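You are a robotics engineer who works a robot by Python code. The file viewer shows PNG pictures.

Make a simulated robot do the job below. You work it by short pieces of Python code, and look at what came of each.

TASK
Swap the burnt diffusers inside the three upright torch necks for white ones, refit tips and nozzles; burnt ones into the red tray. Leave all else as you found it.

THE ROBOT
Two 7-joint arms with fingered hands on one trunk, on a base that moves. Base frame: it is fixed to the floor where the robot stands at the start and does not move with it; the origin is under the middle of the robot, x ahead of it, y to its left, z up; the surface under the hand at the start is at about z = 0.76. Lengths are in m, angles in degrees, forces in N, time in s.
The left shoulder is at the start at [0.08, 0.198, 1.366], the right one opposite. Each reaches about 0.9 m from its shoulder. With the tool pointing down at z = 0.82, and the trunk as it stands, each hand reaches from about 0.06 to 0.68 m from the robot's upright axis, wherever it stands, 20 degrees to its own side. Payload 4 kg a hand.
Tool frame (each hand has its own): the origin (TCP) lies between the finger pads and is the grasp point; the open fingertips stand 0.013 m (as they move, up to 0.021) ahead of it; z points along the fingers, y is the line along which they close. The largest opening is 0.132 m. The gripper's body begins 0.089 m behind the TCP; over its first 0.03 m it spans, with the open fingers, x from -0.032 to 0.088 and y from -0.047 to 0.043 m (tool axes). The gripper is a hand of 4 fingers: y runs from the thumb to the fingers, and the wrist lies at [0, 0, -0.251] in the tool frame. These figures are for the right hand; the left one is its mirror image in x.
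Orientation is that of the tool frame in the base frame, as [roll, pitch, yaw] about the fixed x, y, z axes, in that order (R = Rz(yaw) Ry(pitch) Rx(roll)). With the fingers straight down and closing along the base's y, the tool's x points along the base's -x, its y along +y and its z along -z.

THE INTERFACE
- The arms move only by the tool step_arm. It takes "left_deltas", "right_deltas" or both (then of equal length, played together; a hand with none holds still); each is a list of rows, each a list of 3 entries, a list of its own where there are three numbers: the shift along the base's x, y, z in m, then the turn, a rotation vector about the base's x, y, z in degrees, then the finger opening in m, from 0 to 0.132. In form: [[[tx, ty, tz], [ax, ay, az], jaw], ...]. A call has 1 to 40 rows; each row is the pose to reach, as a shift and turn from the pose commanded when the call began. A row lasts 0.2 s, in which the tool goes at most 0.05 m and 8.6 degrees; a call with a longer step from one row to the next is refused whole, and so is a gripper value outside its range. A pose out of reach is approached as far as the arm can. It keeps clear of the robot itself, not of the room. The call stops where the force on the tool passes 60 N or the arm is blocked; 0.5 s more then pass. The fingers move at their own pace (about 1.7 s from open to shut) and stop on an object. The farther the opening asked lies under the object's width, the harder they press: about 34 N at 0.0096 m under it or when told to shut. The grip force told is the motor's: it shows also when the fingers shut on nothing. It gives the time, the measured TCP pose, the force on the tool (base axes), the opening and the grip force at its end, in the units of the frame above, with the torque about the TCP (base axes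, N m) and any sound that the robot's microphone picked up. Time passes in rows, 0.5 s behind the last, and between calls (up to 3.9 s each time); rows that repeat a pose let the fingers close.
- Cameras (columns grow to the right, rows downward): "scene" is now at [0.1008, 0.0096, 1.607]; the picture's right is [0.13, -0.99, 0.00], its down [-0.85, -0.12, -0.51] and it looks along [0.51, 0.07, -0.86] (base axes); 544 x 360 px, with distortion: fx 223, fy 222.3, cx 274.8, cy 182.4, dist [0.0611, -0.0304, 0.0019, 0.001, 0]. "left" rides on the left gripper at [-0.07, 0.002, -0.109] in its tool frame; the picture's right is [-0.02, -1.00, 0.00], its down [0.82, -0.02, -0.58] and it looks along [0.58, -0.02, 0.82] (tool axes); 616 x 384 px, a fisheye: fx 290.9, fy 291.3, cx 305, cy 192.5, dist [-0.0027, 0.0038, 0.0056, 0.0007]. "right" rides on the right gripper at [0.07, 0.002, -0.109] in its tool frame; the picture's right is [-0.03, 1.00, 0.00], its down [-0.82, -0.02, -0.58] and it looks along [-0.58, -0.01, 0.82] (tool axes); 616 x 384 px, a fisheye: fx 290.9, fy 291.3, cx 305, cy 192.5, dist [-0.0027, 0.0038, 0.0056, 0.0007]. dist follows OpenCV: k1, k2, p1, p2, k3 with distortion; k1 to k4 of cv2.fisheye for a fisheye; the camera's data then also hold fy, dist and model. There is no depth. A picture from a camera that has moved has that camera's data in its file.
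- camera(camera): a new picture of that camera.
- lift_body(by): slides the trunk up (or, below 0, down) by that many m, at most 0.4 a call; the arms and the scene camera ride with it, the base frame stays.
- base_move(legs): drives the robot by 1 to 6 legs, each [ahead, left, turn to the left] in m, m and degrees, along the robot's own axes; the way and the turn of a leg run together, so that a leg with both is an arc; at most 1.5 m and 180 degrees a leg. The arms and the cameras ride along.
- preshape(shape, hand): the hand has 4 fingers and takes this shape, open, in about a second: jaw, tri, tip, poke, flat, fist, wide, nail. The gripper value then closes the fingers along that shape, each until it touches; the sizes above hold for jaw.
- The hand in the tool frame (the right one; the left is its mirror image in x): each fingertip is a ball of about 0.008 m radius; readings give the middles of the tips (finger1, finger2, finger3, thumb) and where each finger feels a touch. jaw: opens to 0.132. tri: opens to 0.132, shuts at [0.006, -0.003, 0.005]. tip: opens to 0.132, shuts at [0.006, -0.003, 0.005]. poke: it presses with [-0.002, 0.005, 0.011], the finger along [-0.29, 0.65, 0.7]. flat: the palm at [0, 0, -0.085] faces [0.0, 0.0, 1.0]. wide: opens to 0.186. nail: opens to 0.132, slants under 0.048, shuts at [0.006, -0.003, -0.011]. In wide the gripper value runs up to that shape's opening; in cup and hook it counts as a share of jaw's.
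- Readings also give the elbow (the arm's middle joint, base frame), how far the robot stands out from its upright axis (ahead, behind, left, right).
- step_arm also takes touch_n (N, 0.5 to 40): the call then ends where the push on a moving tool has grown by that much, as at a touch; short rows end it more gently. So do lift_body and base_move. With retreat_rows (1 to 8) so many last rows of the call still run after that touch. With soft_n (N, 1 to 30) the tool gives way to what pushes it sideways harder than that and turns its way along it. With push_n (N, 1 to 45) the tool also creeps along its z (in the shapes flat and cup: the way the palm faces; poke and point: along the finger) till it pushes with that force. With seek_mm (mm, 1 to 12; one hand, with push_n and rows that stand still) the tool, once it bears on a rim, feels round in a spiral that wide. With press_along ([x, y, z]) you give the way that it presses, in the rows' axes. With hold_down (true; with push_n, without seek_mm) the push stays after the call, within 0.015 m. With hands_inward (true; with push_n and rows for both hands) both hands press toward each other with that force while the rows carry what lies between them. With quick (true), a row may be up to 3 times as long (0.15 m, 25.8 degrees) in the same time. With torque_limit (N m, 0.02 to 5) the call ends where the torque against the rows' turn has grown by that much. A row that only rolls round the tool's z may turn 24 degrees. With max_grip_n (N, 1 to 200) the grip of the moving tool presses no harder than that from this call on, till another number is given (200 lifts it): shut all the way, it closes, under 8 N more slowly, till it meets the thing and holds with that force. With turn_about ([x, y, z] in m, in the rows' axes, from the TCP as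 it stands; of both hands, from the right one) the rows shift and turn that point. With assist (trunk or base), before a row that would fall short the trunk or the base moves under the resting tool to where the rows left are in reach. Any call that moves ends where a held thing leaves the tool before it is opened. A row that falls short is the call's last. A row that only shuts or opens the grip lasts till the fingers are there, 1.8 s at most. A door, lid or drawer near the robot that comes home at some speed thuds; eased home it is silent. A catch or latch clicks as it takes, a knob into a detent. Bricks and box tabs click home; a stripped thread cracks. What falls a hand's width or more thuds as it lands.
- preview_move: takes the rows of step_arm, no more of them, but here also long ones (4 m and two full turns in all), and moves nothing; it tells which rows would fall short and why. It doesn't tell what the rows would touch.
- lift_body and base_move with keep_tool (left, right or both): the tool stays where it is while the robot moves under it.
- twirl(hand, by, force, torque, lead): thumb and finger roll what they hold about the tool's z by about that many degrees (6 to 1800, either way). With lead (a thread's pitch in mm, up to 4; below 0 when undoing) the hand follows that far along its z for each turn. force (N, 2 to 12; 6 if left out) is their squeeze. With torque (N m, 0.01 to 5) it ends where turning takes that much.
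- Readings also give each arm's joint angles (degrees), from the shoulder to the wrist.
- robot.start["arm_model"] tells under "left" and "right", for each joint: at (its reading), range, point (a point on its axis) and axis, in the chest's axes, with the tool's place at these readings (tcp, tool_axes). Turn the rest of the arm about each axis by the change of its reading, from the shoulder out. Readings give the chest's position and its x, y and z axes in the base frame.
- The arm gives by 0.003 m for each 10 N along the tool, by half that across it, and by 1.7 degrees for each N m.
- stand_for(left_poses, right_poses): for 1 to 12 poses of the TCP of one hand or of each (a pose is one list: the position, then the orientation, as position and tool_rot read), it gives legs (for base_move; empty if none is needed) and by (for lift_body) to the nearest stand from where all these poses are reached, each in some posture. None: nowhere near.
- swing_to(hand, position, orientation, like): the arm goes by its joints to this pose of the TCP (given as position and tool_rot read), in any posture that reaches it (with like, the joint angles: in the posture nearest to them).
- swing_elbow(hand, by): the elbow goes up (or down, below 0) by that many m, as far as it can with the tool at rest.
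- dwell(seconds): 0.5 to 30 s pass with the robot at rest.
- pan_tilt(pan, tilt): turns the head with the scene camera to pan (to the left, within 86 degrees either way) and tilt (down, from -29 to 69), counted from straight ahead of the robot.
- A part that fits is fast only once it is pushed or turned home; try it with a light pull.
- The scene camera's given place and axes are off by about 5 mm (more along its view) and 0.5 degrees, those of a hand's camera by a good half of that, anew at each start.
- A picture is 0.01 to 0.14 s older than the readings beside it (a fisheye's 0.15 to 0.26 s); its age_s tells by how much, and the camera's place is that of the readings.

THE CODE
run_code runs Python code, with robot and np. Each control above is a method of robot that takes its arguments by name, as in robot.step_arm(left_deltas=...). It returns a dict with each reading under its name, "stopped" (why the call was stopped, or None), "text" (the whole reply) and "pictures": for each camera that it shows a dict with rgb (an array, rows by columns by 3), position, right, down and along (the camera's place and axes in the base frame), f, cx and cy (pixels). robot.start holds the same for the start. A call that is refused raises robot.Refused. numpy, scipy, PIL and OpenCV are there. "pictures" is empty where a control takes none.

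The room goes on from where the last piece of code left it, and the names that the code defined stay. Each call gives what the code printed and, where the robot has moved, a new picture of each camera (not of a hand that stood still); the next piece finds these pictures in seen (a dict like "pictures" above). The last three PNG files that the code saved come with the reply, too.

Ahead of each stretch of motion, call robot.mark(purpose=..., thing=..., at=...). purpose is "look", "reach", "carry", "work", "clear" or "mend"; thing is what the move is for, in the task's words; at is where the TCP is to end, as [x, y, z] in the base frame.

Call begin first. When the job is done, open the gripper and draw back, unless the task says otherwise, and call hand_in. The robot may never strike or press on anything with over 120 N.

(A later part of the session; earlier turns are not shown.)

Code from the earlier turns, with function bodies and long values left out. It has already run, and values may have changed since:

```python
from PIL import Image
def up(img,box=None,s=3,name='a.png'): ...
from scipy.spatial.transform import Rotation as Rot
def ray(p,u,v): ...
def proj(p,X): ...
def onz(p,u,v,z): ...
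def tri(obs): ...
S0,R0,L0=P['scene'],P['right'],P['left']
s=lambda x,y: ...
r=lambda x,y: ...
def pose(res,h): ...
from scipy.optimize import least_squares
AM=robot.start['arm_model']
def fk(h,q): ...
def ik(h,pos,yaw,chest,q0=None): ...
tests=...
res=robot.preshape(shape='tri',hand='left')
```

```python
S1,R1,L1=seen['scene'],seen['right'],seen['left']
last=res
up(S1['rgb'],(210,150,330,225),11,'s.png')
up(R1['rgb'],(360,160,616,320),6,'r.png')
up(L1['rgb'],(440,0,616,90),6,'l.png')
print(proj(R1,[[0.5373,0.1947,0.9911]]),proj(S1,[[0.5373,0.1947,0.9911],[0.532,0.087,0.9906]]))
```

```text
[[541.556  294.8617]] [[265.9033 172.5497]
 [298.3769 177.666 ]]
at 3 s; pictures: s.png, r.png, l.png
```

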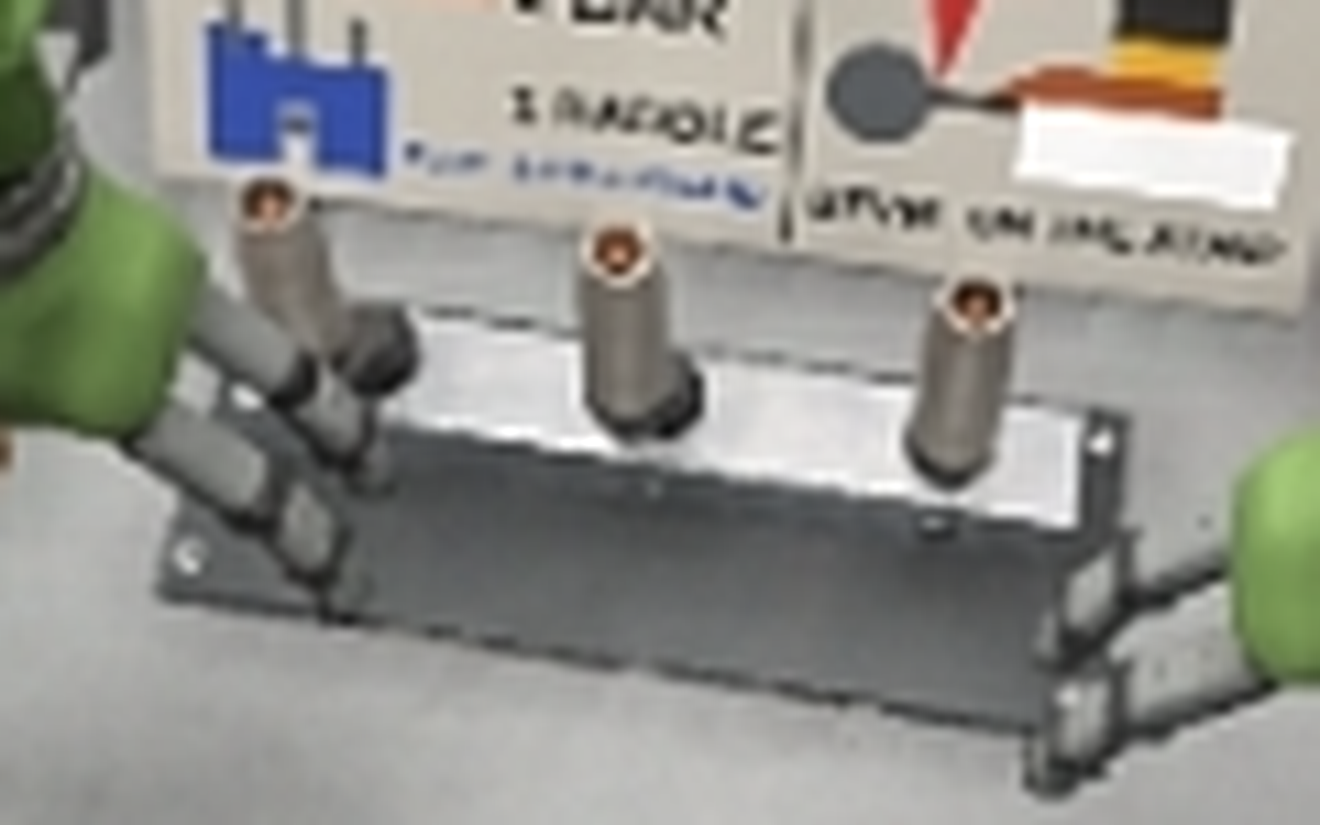

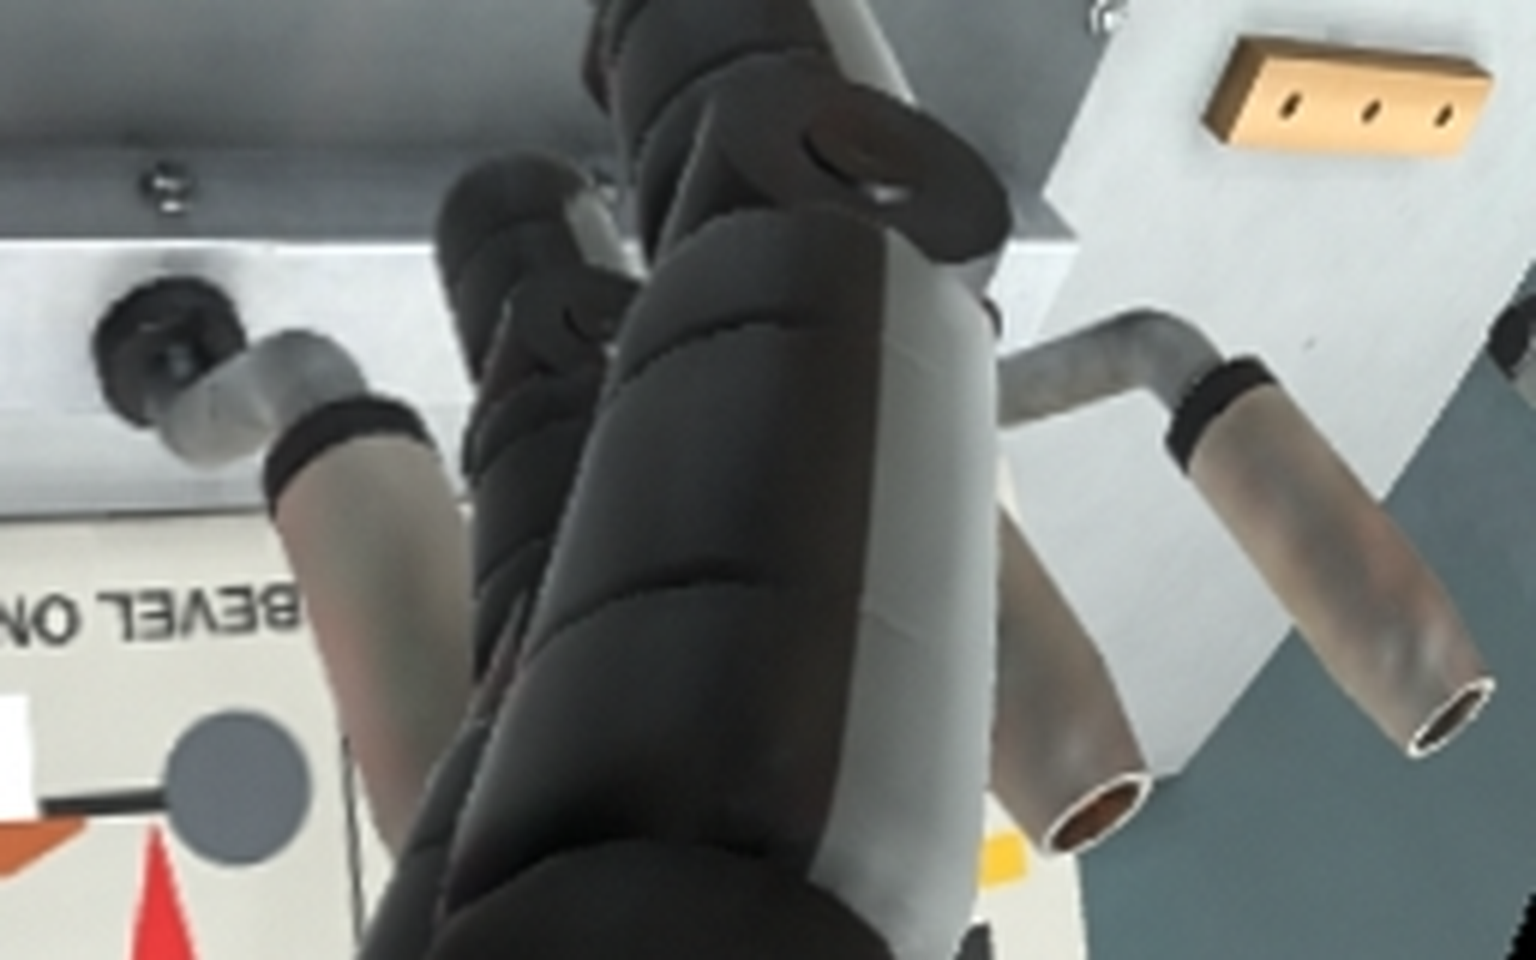

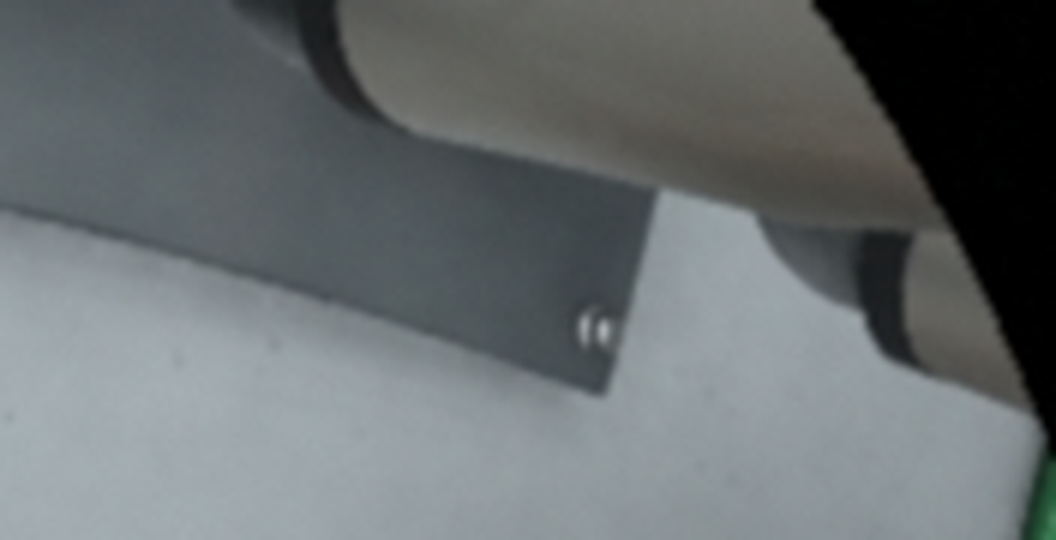

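```python
def px(p,box,sc): return lambda x,y:(p,box[0]+(x+.5)/sc-.5,box[1]+(y+.5)/sc-.5)
s1=px(S1,(210,150),11); r1=px(R1,(360,160),6)
print('left top',tri([s1(268,203),r1(1452,717)]))
print('mid top',tri([s1(618,250),r1(1096,812),r(1454,751),s(544,497)]), tri([r1(1096,812),r(1454,751)]))
print('right top',tri([s1(975,304),s(700,520),r(1305,790)]))
print('left nozzle base', [onz(*r1(1232,425),z) for z in (0.90,0.91,0.92)])
print('mouth width',np.linalg.norm(onz(*r1(1044,848),0.991)-onz(*r1(1150,776),0.991)))
print('base width',np.linalg.norm(onz(*r1(1186,470),0.915)-onz(*r1(1280,382),0.915)))
for a in [(1291,106),(1371,111),(1444,115)]: print(onz(*r1(*a),0.78))
def rows_to(h,way,jaw=None,step=0.03,astep=8.0,res=None):
    """way: list of (pos, total yaw turn deg, jaw). smooth polyline -> rows"""
    res=res or last
    p0=np.array(CMD[h]['p']);rows=[];pp=p0;ya=0.;j0=CMD[h]['j']
    for p,y,j in way:
        p=np.array(p,float)
        n=max(1,int(np.ceil(max(np.linalg.norm(p-pp)/step,abs(y-ya)/astep)-1e-6)))
        for i in range(1,n+1):
            t=i/n
            rows.append([(pp+(p-pp)*t-p0).tolist(),[0,0,float(ya+(y-ya)*t)],float(j if jaw=='now' else j0+(j-j0)*t)])
        pp,ya,j0=p,y,j
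    return rows
CMD={h:dict(p=np.array(last[h+'_position']),j=0.132) for h in('left','right')}
rows=rows_to('left',[([0.47,0.32,1.02],-90,0.08),([0.525,0.305,1.04],-180,0.055)],astep=8.2)
print(len(rows),robot.preview_move(left_deltas=rows)['text'])
```

```text
left top (array([0.5401, 0.3028, 0.9925]), [1.946343399686327e-05, 1.946343399684489e-05])
mid top (array([0.5376, 0.1952, 0.9912]), [0.0005655824192572701, 0.0004826358065778173, 0.0013322999449344745, 0.0013667384626805357]) (array([0.5379, 0.1967, 0.9904]), [0.0005589161651994733, 0.0005589161651990991])
right top (array([0.533 , 0.0875, 0.9903]), [0.0008500822599964409, 0.00213747838928608, 0.0025314899208384416])
left nozzle base [array([0.5506, 0.3198, 0.9   ]), array([0.5399, 0.3025, 0.91  ]), array([0.5293, 0.2852, 0.92  ])]
mouth width 0.020617511840820165
base width 0.027653781653542573
[0.5441 0.4638 0.78  ]
[0.5458 0.5117 0.78  ]
[0.5472 0.5602 0.78  ]
22 every row is in reach
left fingertips at the last pose, as now bent (base frame): [[0.507, 0.232, 1.035], [0.543, 0.232, 1.035], [0.543, 0.38, 1.035], [0.507, 0.38, 1.035]]
at 3 s; pictures: scene
```

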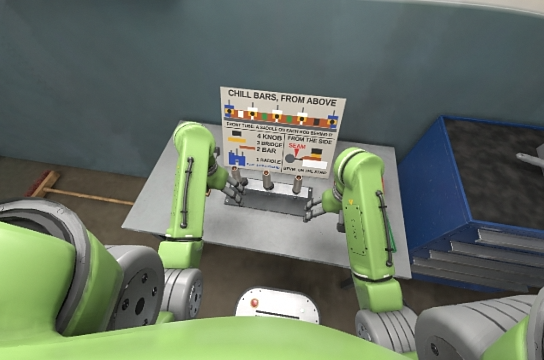

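```python
def brief(res,hs=('left','right')):
    print('t',res['time_s'],'stopped',res['stopped'])
    for h in hs:
        print(h,res[h+'_position'],res[h+'_tool_rot'],'F',res[h+'_ft_force'],'T',res[h+'_ft_torque'],'open',res[h+'_opening'],res[h+'_finger_force'],res[h+'_shape'])
        print('   tips',res[h+'_fingertips'],'q',res[h+'_joint angles'])
    known=('time_s','left_','right_','trunk travel','robot x','stands out','chest','head pan')
    for l in res['text'].split('\n'):
        if not l.startswith(known) or 'touch' in l: print('  >',l)
robot.mark(purpose='reach',thing='nozzle of the left torch neck',at=[0.535,0.303,1.035])
rows=rows_to('left',[([0.465,0.32,1.025],-90,0.08),([0.535,0.303,1.035],-180,0.055)],astep=8.2)
last=robot.step_arm(left_deltas=rows)
print(last['text'])
```

```text
time_s: 8.2
left_position: [0.5336, 0.3056, 1.0353]
left_tool_rot: [-179.8, 0.3, 0.1]
left_ft_force: [1.2, -0.3, 0.8]
left_ft_torque: [0.04, -0.01, -0.01]
left_opening: 0.0547
left_finger_force: 0.0
left_shape: tri
left_fingertips: [[-0.0176, 0.0353, 0.0037], [0.0175, 0.0347, 0.005], [0.0175, -0.0348, 0.0054], [-0.0183, -0.036, 0.005]]
left_joint angles: [0.6, -15.0, 84.4, 48.8, 75.1, -165.0, -15.4]
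left_elbow: [0.2462, 0.3007, 1.1731]
right_position: [0.4103, -0.0209, 0.9873]
right_tool_rot: [-180.0, -0.1, -180.0]
right_ft_force: [0.9, 0.5, -0.4]
right_ft_torque: [0.02, -0.02, 0.03]
right_opening: 0.1321
right_finger_force: 0.0
right_shape: jaw
right_fingertips: [[0.0186, 0.0743, 0.0054], [-0.0186, 0.0749, 0.0055], [-0.0176, -0.074, 0.0047], [0.0184, -0.0744, 0.0056]]
right_joint angles: [-14.6, -44.7, 80.9, 81.4, 107.2, 162.4, 31.9]
right_elbow: [0.1338, -0.0936, 1.127]
left joints allow a turn about the tool's z of: [150.0, -200.0]
trunk travel left (down, up): [-0.775, 0.065]
robot x, y, heading: [0.0406, 0.099, 0.1]
stands out: [0.549, 0.275, 0.275, 0.293]
chest position: [0.0427, 0.1044, 1.3634]
chest axes: [[1.0, 0.0, -0.0016], [0.0, 1.0, -0.0001], [0.0016, 0.0001, 1.0]]
head pan, tilt: [7.7, 59.3]
at 8 s; pictures: scene, left
```

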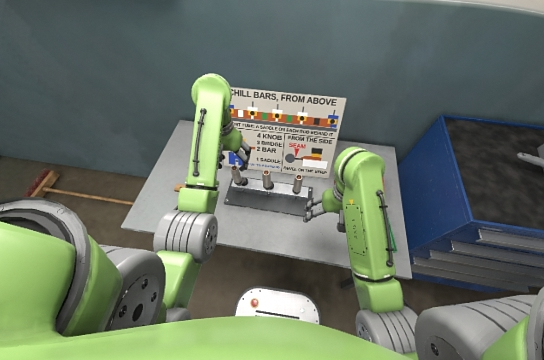

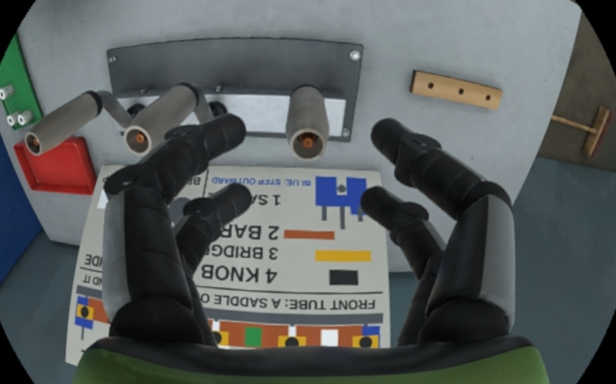

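```python
from PIL import ImageDraw
S2,L2=seen['scene'],seen['left']; res2=last
def tool2base(res,h,pts):
    p,R=pose(res,h); return R.apply(np.array(pts,float))+p
def sphere_outline(p,c,rad,n=40):
    d=c-p['position'];D=np.linalg.norm(d);d/=D
    a=np.cross(d,[0,1,0.1]);a/=np.linalg.norm(a);b=np.cross(d,a)
    t=np.linspace(0,2*np.pi,n);rr=rad*np.sqrt(1-(rad/D)**2)
    return proj(p,c-d*rad**2/D+rr*(np.outer(np.cos(t),a)+np.outer(np.sin(t),b)))
def circ(c,rad,n=40):
    t=np.linspace(0,2*np.pi,n);return np.array(c)+rad*np.stack([np.cos(t),np.sin(t),0*t],1)
def show(p,box,sc,name,curves=(),pts=(),gain=1.0,gamma=1.0):
    rgb=np.clip(255*(np.asarray(p['rgb'])/255.*gain)**gamma,0,255)
    im=Image.fromarray(rgb.astype(np.uint8)).crop(box);im=im.resize((int(im.width*sc),int(im.height*sc)),Image.BICUBIC)
    d=ImageDraw.Draw(im);T=lambda uv:((uv[0]-box[0]+.5)*sc-.5,(uv[1]-box[1]+.5)*sc-.5)
    for c in curves: d.line([T(x) for x in c],fill=(0,255,255),width=1)
    for q in pts:
        x,y=T(q);d.line([x-6,y,x+6,y],fill=(255,0,255));d.line([x,y-6,x,y+6],fill=(255,0,255))
    im.save(name);return px(p,box,sc)
tips=tool2base(last,'left',last['left_fingertips'])
l2=show(L2,(190,70,430,240),6,'a.png',[sphere_outline(L2,c,0.008) for c in tips],proj(L2,[[0.5401,0.3028,0.9915]]),gamma=0.7)
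l2a=show(L2,(0,30,200,200),7,'b.png')
l2b=show(L2,(320,30,520,160),7,'c.png')
```

```text
at 8 s; pictures: a.png, b.png, c.png
```

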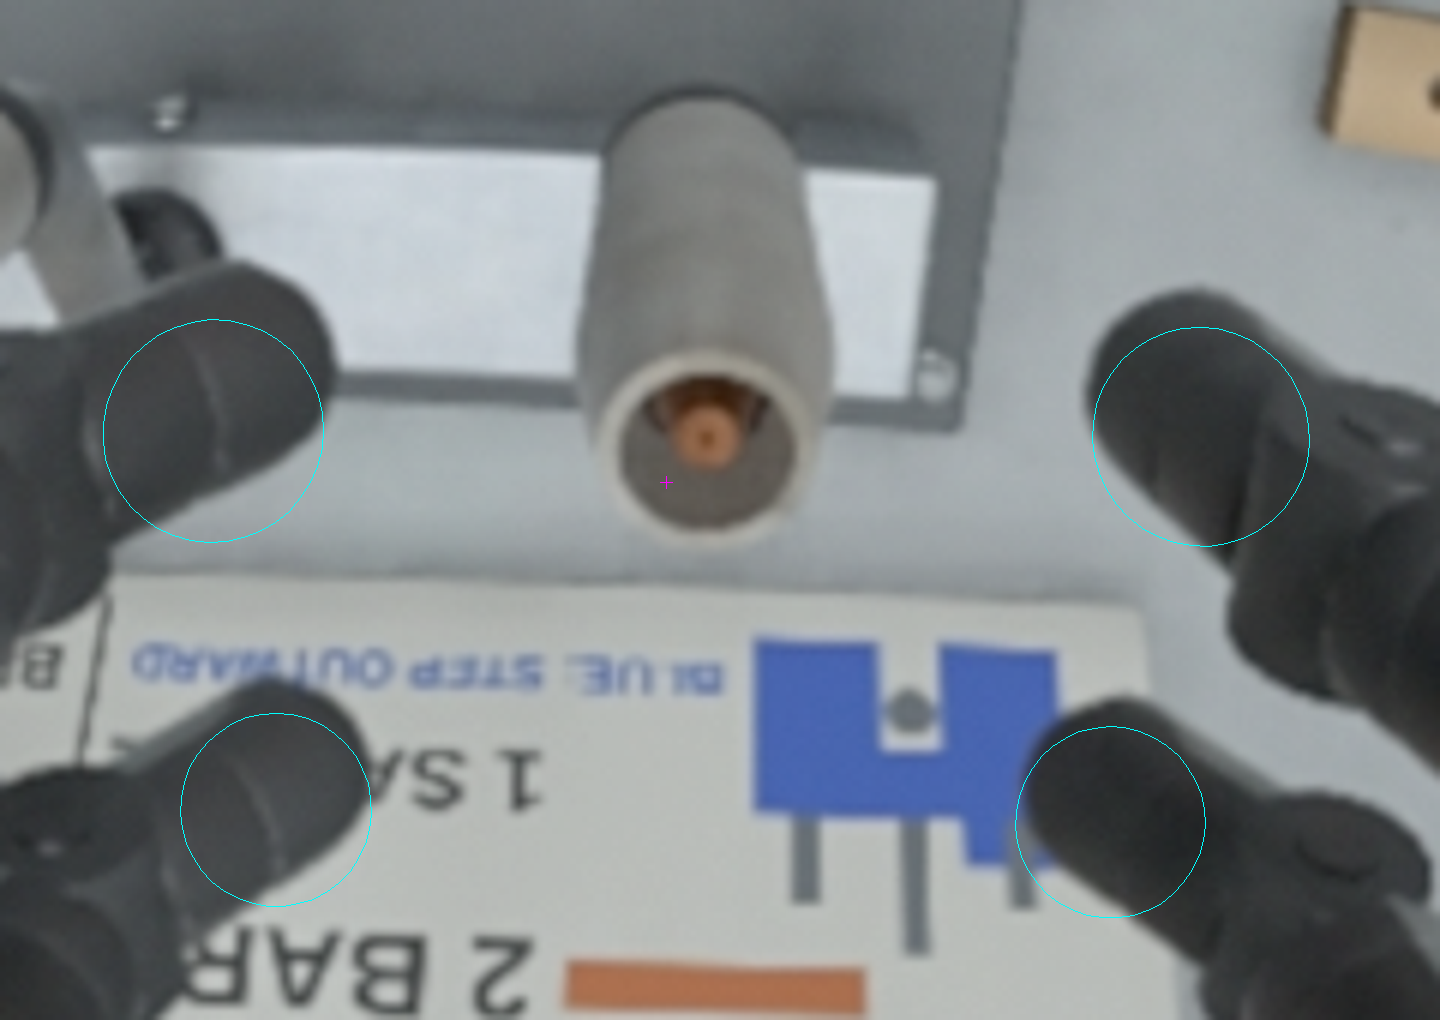

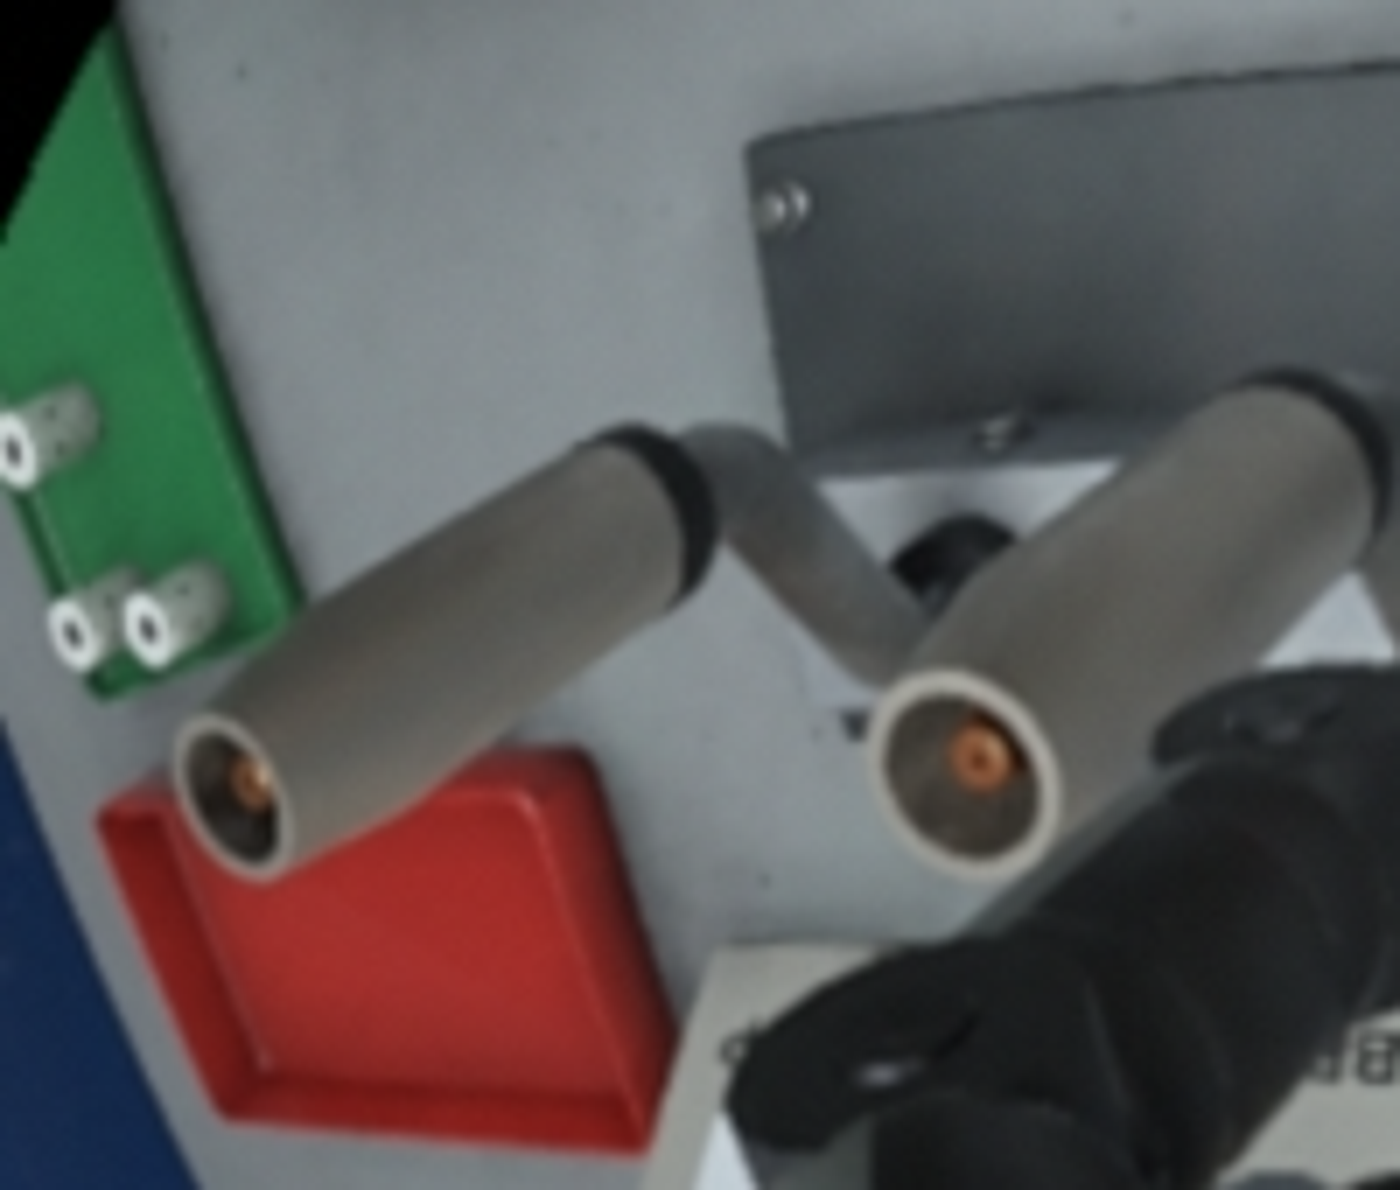

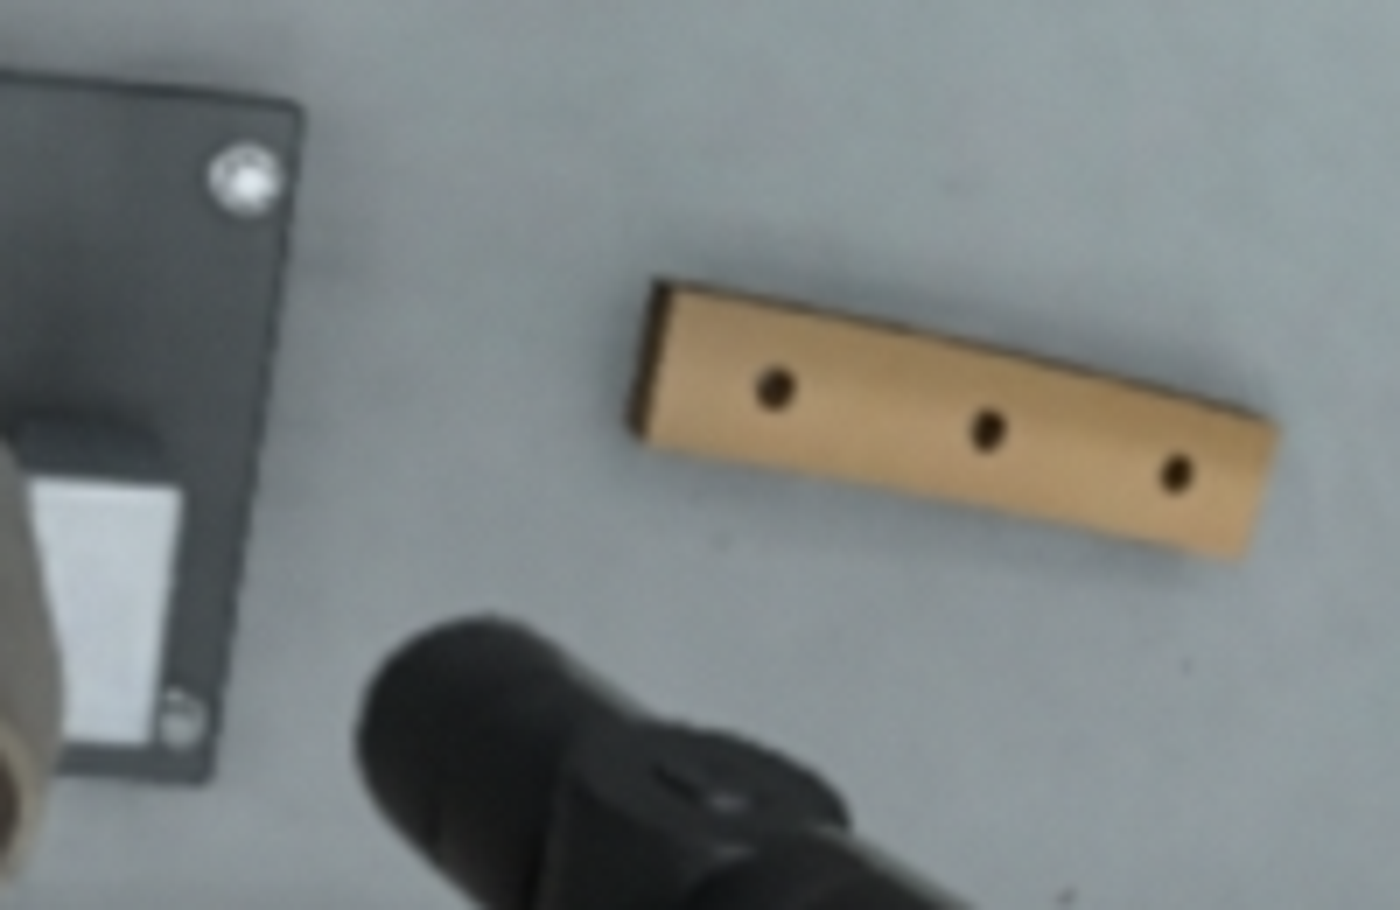

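```python
r1b=show(R1,(310,120,400,240),10,'a.png')
r0b=show(R0,(380,150,470,260),10,'b.png')
l1b=show(L1,(70,0,310,60),6,'c.png')
print(L1['position'],L2['position'])
for nm,rs,h,pic in [('L0',robot.start,'left',L0),('L2',res2,'left',L2),('R0',robot.start,'right',R0)]:
    p,R=pose(rs,h);print(nm,R.inv().apply(pic['position']-p),R.inv().apply(pic['along']),R.inv().apply(pic['right']))
```

```text
[0.507  0.3353 1.0937] [0.464  0.3029 1.1429]
L0 [-0.0675  0.0032 -0.1093] [ 0.5775 -0.0158  0.8162] [-0.0262 -0.9997 -0.0008]
L2 [-0.0702  0.0022 -0.1072] [ 0.5779 -0.0135  0.8159] [-0.0234 -0.9996  0.0001]
R0 [ 0.0695  0.0006 -0.1083] [-0.5765 -0.0158  0.817 ] [-0.0271  0.9997  0.0002]
at 8 s; pictures: a.png, b.png, c.png
```

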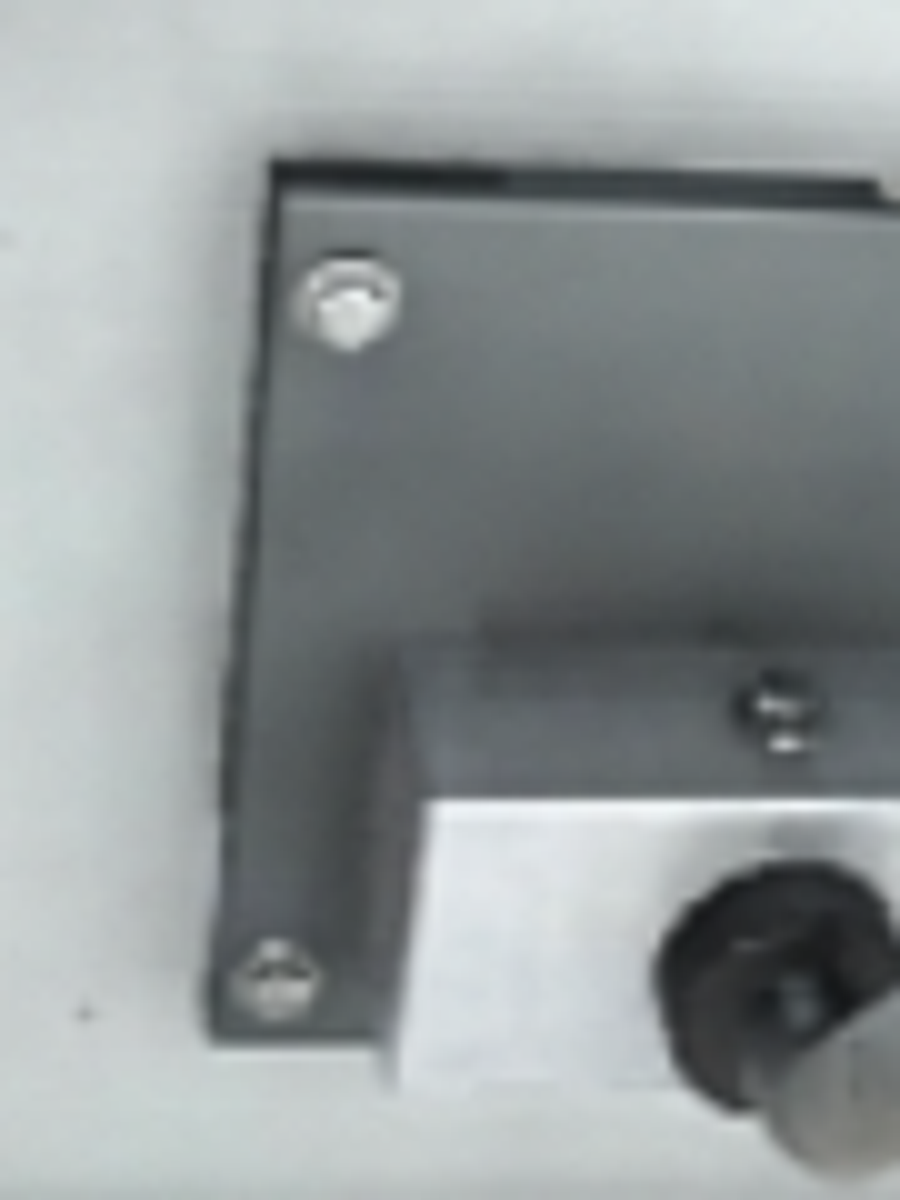

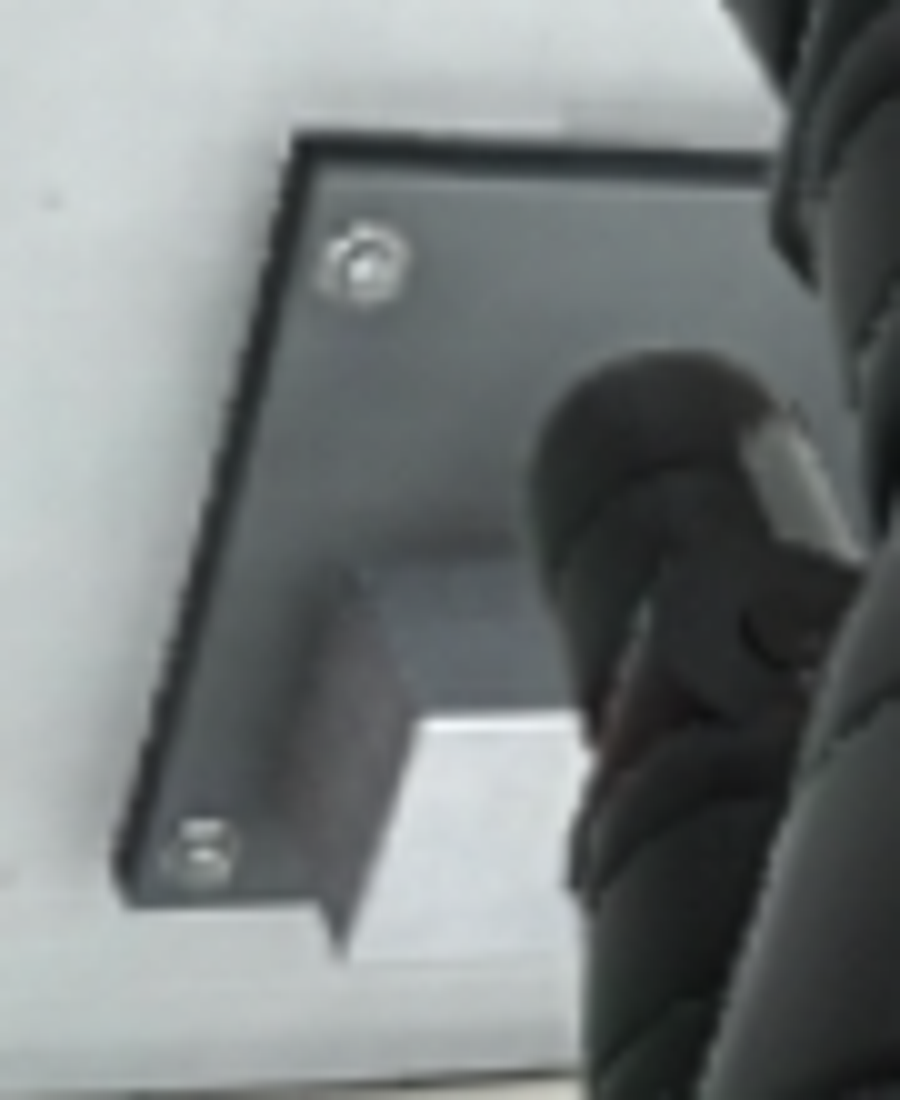

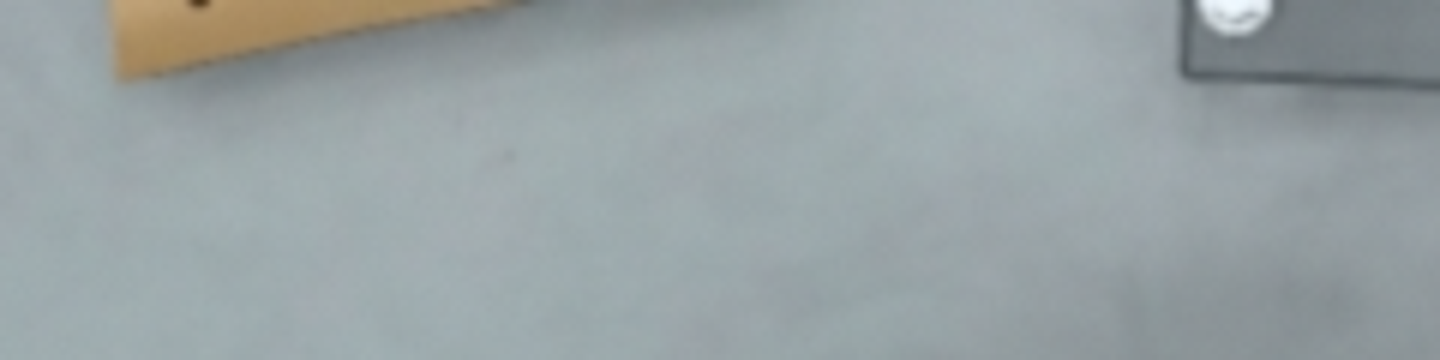

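```python
r0e=px(R0,(440,130),7); r0w=px(R0,(150,140),8); l1a=px(L1,(440,0),6)
OBS={
'NL':[s1(268,203),r1(1452,717),l2(706,450)],
'NM':[s(544,497),s1(618,250),r0e(987,1193),r1(1096,812),l2a(963,775)],
'NR':[s(700,520),s1(975,304),l2a(234,798)],
'bNR':[r0b(364,265),r1b(350,302),l2a(780,203),l1a(596,328),s(769,707)],
'bFR':[r0b(200,852),r1b(276,980),s1(1101,438),s(788,596)],
'bNL':[l2b(246,180),r1(1106,15),r0e(911,368),s1(190,555),l1b(1235,0)],
'h1':[l2b(775,388),r1(1291,106),r0e(1078,447)],
'h2':[l2b(988,430),r1(1371,111),r0e(1153,450)],
'h3':[l2b(1177,472),r1(1444,115),l1b(200,-3)],
'wc':[l2b(1281,428),r1(1493,75),l1b(118,80)],
'wc2':[l2b(648,438),r1(1228,146),r0e(1015,490)],
'pNR':[r0b(295,130),r1b(272,160),l2a(748,148),l1a(607,395)],
'blkL':[l2b(181,490),r1(1078,237),r0e(882,601)],
'blkR':[r0b(420,716),r1b(428,802)],
'W1':[r0w(504,427),l2a(12,450)],
'W2':[r0w(566,670),l2a(73,633)],
'W3':[r0w(771,680),l2a(148,628)],
'dot':[l2(909,711),r0e(667,920),s1(297,125)],
'speck':[r1b(84,1013),l2a(764,880)],
'red':[r(843,628),l2a(525,798),s(906,598)],
'red2':[r(532,625),l2a(100,820)],
}
PICS=[('scene',S0,0),('scene',S1,1),('right',R0,0),('right',R1,1),('left',L1,1),('left',L2,1)]
def corr(p,m,e=np.zeros(6)):
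    M=np.stack([p['right'],p['down'],p['along']],1).astype(float)
    U,_,Vt=np.linalg.svd(M);M=U@Vt
    q=dict(p);q['position']=p['position']+M@m[:3]*1e-3+e[:3]*1e-3
    M2=Rot.from_rotvec(np.radians(e[3:])).as_matrix()@M@Rot.from_rotvec(np.radians(m[3:])).as_matrix()
    q['right'],q['down'],q['along']=M2.T
    return q
def BA(OBS,PICS,extra=None,verbose=True):
    names=list(OBS);X0=np.array([tri(OBS[n])[0] for n in names])*1000
    cams=['scene','right','left'];n=len(PICS);idx={id(p):i for i,(c,p,st) in enumerate(PICS)}
    per=[[] for _ in PICS]
    for k,nm in enumerate(names):
        for p,u,v in OBS[nm]: per[idx[id(p)]].append((k,u,v))
    def unpack(x): return x[:18].reshape(3,6),x[18:18+6*n].reshape(n,6),x[18+6*n:21+6*n],x[21+6*n:].reshape(-1,3)
    def f(x):
        m,e,b,X=unpack(x);out=[]
        for i,(c,p,st) in enumerate(PICS):
            ee=e[i]+(np.array([b[0],b[1],0,0,0,b[2]]) if st==0 else 0)
            q=corr(p,m[cams.index(c)],ee);a=np.array(per[i])
            out.append(((proj(q,X[a[:,0].astype(int)]/1000)-a[:,1:])/0.4).ravel())
        out+= [m[0]/[4,4,6,.4,.4,.4],(m[1:]/[2,2,3,.25,.25,.25]).ravel(),(e/[.8,.8,.8,.1,.1,.1]).ravel(),b/[2,2,.1]]
        if extra: out.append(extra(m,dict(zip(names,X/1000))))
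        return np.concatenate(out)
    o=least_squares(f,np.r_[np.zeros(21+6*n),X0.ravel()],loss='soft_l1',f_scale=2)
    m,e,b,X=unpack(o.x);C=np.linalg.inv(o.jac.T@o.jac);sd=np.sqrt(np.diag(C))
    if verbose:
        print('cost',o.cost,len(o.fun));print(m);print(sd[:18].reshape(3,6));print(e);print(b)
        for k,nm in enumerate(names): print(nm,np.round(X[k],1),np.round(sd[21+6*n+3*k:24+6*n+3*k],1))
    return dict(zip(cams,m)),dict(zip(names,X/1000)),e
MNT,FX,E=BA(OBS,PICS)
L2c=corr(L2,MNT['left'])
show(L2,(190,70,430,240),6,'a.png',[sphere_outline(L2c,c,0.008) for c in tips],proj(L2c,[FX['NL']]),gamma=0.7)
```

```text
cost 145.15039964866693 187
[[-2.3415  0.3041 -8.1813 -0.1118  0.0985 -0.1488]
 [ 0.8562 -0.8176  2.1865  0.0299  0.3524  0.0622]
 [ 0.4502  2.6447  1.9173 -0.1433 -0.1423 -0.0383]]
[[3.0442 2.8847 4.7214 0.2063 0.205  0.2516]
 [1.7996 1.5563 2.1174 0.181  0.1825 0.1604]
 [0.8853 1.4295 2.002  0.1764 0.1367 0.1577]]
[[-0.1141 -0.0295 -0.0565 -0.0328  0.0015  0.0229]
 [ 0.0307  0.1091  0.1544  0.0217  0.004  -0.0181]
 [ 0.2443  0.1512 -0.1596  0.1069  0.0034 -0.0003]
 [-0.2617 -0.0164 -0.0347 -0.0525  0.0002  0.0189]
 [-0.1315 -0.1475 -0.0018 -0.0097  0.0113 -0.027 ]
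 [ 0.2334 -0.0668  0.0983 -0.0309 -0.0114  0.0193]]
[0.8147 0.7706 0.0226]
NL [540.6 306.5 991.1] [1.  0.8 2.5]
NM [536.9 197.3 990. ] [0.9 1.1 2.3]
NR [532.7  88.  990.2] [1.2 1.7 2.5]
bNR [504.1  29.2 772.5] [1.1 1.7 3. ]
bFR [614.6  24.5 772. ] [2.8 1.9 4.2]
bNL [517.6 366.6 773.6] [0.8 0.9 3.3]
h1 [545.9 474.2 775. ] [1.2 1.9 3.8]
h2 [547.9 523.6 775. ] [1.3 2.4 4. ]
h3 [549.  573.2 775.3] [1.5 3.1 4.4]
wc [536.5 601.7 770.3] [1.4 3.5 4.6]
wc2 [559.5 448.9 775.6] [1.3 1.7 3.7]
pNR [488.8  18.4 766.4] [1.2 1.8 3. ]
blkL [567.9 354.2 806.7] [1.1 1.  3.3]
blkR [555.7  36.9 808.2] [2.5 1.9 3.9]
W1 [ 511.5 -244.3  790.8] [2.1 3.6 3.5]
W2 [ 564.8 -244.5  790. ] [2.3 3.6 3.5]
W3 [ 567.7 -207.2  789.9] [2.1 3.2 3.4]
dot [704.7 362.2 793.6] [2.2 1.3 3.7]
speck [621.9  -4.7 775.4] [3.6 2.  3.6]
red [626.  -76.9 788.9] [1.9 2.4 3.2]
red2 [ 621.6 -270.6  787.8] [2.6 3.8 3.5]
at 8 s; pictures: a.png
```

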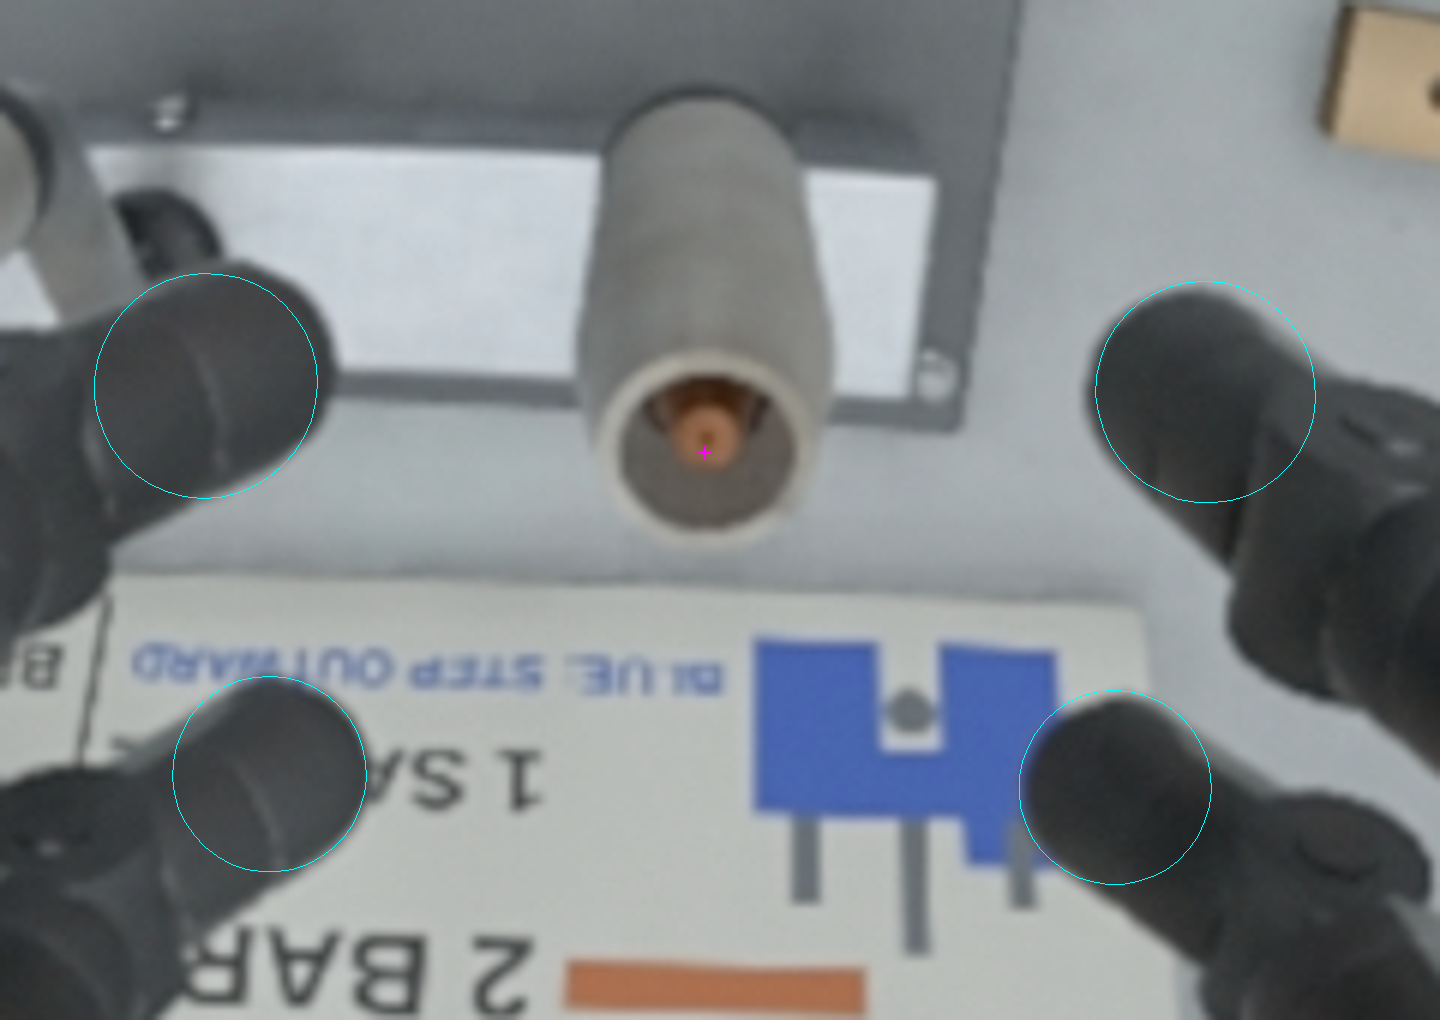

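```python
CMD={'left':dict(p=np.array([0.5354,0.3042,1.0337]),j=0.055,yaw=0.0),'right':dict(p=np.array([0.4101,-0.0210,0.9872]),j=0.132,yaw=180.0)}
LOG=[]
def mkrows(h,way,step=0.03,astep=8.0):
    """way: list of (pos, yaw absolute or None, jaw or None[, step])"""
    c=CMD[h];p0=c['p'];y0=c['yaw'];rows=[];pp=p0;ya=y0;j0=c['j']
    for w in way:
        p=np.array(w[0],float) if w[0] is not None else pp;y=ya if w[1] is None else w[1];j=j0 if w[2] is None else w[2];st=w[3] if len(w)>3 else step
        n=max(1,int(np.ceil(max(np.linalg.norm(p-pp)/st,abs(y-ya)/astep)-1e-6)))
        for i in range(1,n+1):
            t=i/n
            rows.append([(pp+(p-pp)*t-p0).tolist(),[0,0,float(ya+(y-ya)*t-y0)],float(j0+(j-j0)*t)])
        pp,ya,j0=p,y,j
    return rows,dict(p=pp,yaw=ya,j=j0)
def go(left=None,right=None,step=0.03,astep=8.0,preview=False,quiet=False,**kw):
    global last
    R={};N={}
    for h,w in (('left',left),('right',right)):
        if w is not None: R[h],N[h]=mkrows(h,w,step,astep)
    n=max(len(v) for v in R.values())
    for h in R: R[h]+= [R[h][-1]]*(n-len(R[h]))
    args={h+'_deltas':v for h,v in R.items()}
    if preview:
        t=robot.preview_move(**args)['text'];print(n,'rows:',[l for l in t.split('\n') if 'fingertips at' not in l]);return
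    last=robot.step_arm(**args,**kw)
    for h in R:
        CMD[h].update(N[h])
        if last['stopped'] or 'push_n' in kw or 'soft_n' in kw: CMD[h]['p']=np.array(last[h+'_position'])
        else: LOG.append((h,CMD[h]['p'].copy(),np.array(last[h+'_position']),CMD[h]['yaw']))
    if not quiet:
        brief(last,tuple(R))
        for h in R: print('   read-cmd mm',np.round((np.array(last[h+'_position'])-N[h]['p'])*1000,1))
    return last
def nomcam(p,h):
    """hand picture re-expressed in the tool frame with the fitted mount"""
    q=dict(p);q.update(NOM[h]);return corr(q,MNT[h])
def avgnom(lst,h,pos):
    A=[];
    for rs,pic in lst:
        p,R=pose(rs,h);A.append([R.inv().apply(pic[k]) for k in('right','down','along')])
    A=np.mean(A,0);return dict(position=np.array(pos),right=A[0],down=A[1],along=A[2])
NOM={'left':avgnom([(robot.start,L0),(res2,L2),(res,L1)],'left',[-0.07,0.002,-0.109]),'right':avgnom([(robot.start,R0),(res,R1)],'right',[0.07,0.002,-0.109])}
print(NOM)
robot.mark(purpose='reach',thing='nozzle of the left torch neck',at=[0.5406,0.3062,0.96])
go(left=[([0.5406,0.3062,1.005],None,0.048),([0.5406,0.3062,0.96],None,0.036)],step=0.016)
```

```text
{'left': {'position': array([-0.07 ,  0.002, -0.109]), 'right': array([-0.0243, -0.9997, -0.0002]), 'down': array([ 0.8163, -0.0197, -0.5774]), 'along': array([ 0.5772, -0.0142,  0.8165])}, 'right': {'position': array([ 0.07 ,  0.002, -0.109]), 'right': array([-0.0264,  0.9997, -0.0005]), 'down': array([-0.8158, -0.0219, -0.5778]), 'along': array([-0.5776, -0.0149,  0.8162])}}
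t 9.7 stopped None
left [0.5399, 0.3042, 0.9635] [-179.8, 0.4, 0.1] F [0.0, -0.9, 0.6] T [0.01, -0.03, 0.01] open 0.0334 0.0 tri
   tips [[-0.0183, 0.0232, 0.0045], [0.0174, 0.0229, 0.0052], [0.0179, -0.0229, 0.005], [-0.0177, -0.0247, 0.0049]] q [0.5, -14.8, 73.7, 51.2, 55.9, -142.8, -34.4]
  > left joints allow a turn about the tool's z of: [150.0, -220.0]
   read-cmd mm [-0.7 -2.   3.5]
at 10 s; pictures: scene, left
```

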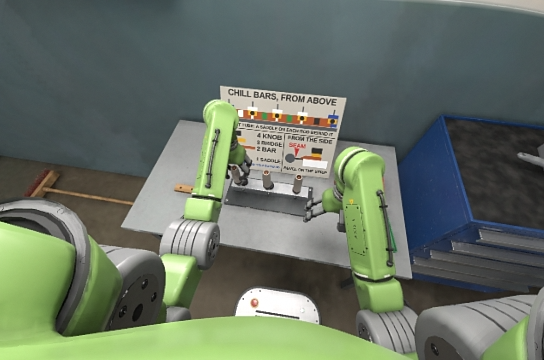

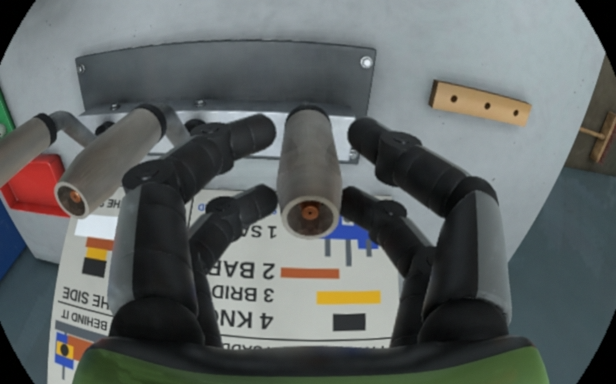

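```python
L3=seen['left'];res3=last
print(L3['position'],L3['along'],L3['right'])
T3=nomcam(L3,'left')
a=show(T3,(230,85,390,250),7,'a.png',[sphere_outline(T3,np.array(c),0.008) for c in last['left_fingertips']]+[proj(T3,circ([0,0,-0.031],0.0104)),proj(T3,circ([0,0,0.05],0.0135))],gamma=0.7)
b=show(L3,(40,40,240,230),6,'b.png')
c=show(L3,(340,40,540,140),7,'c.png')
```

```text
[0.4706 0.3034 1.0712] [ 0.5743  0.0159 -0.8185] [-0.0247  0.9996  0.0022]
at 10 s; pictures: a.png, b.png, c.png
```

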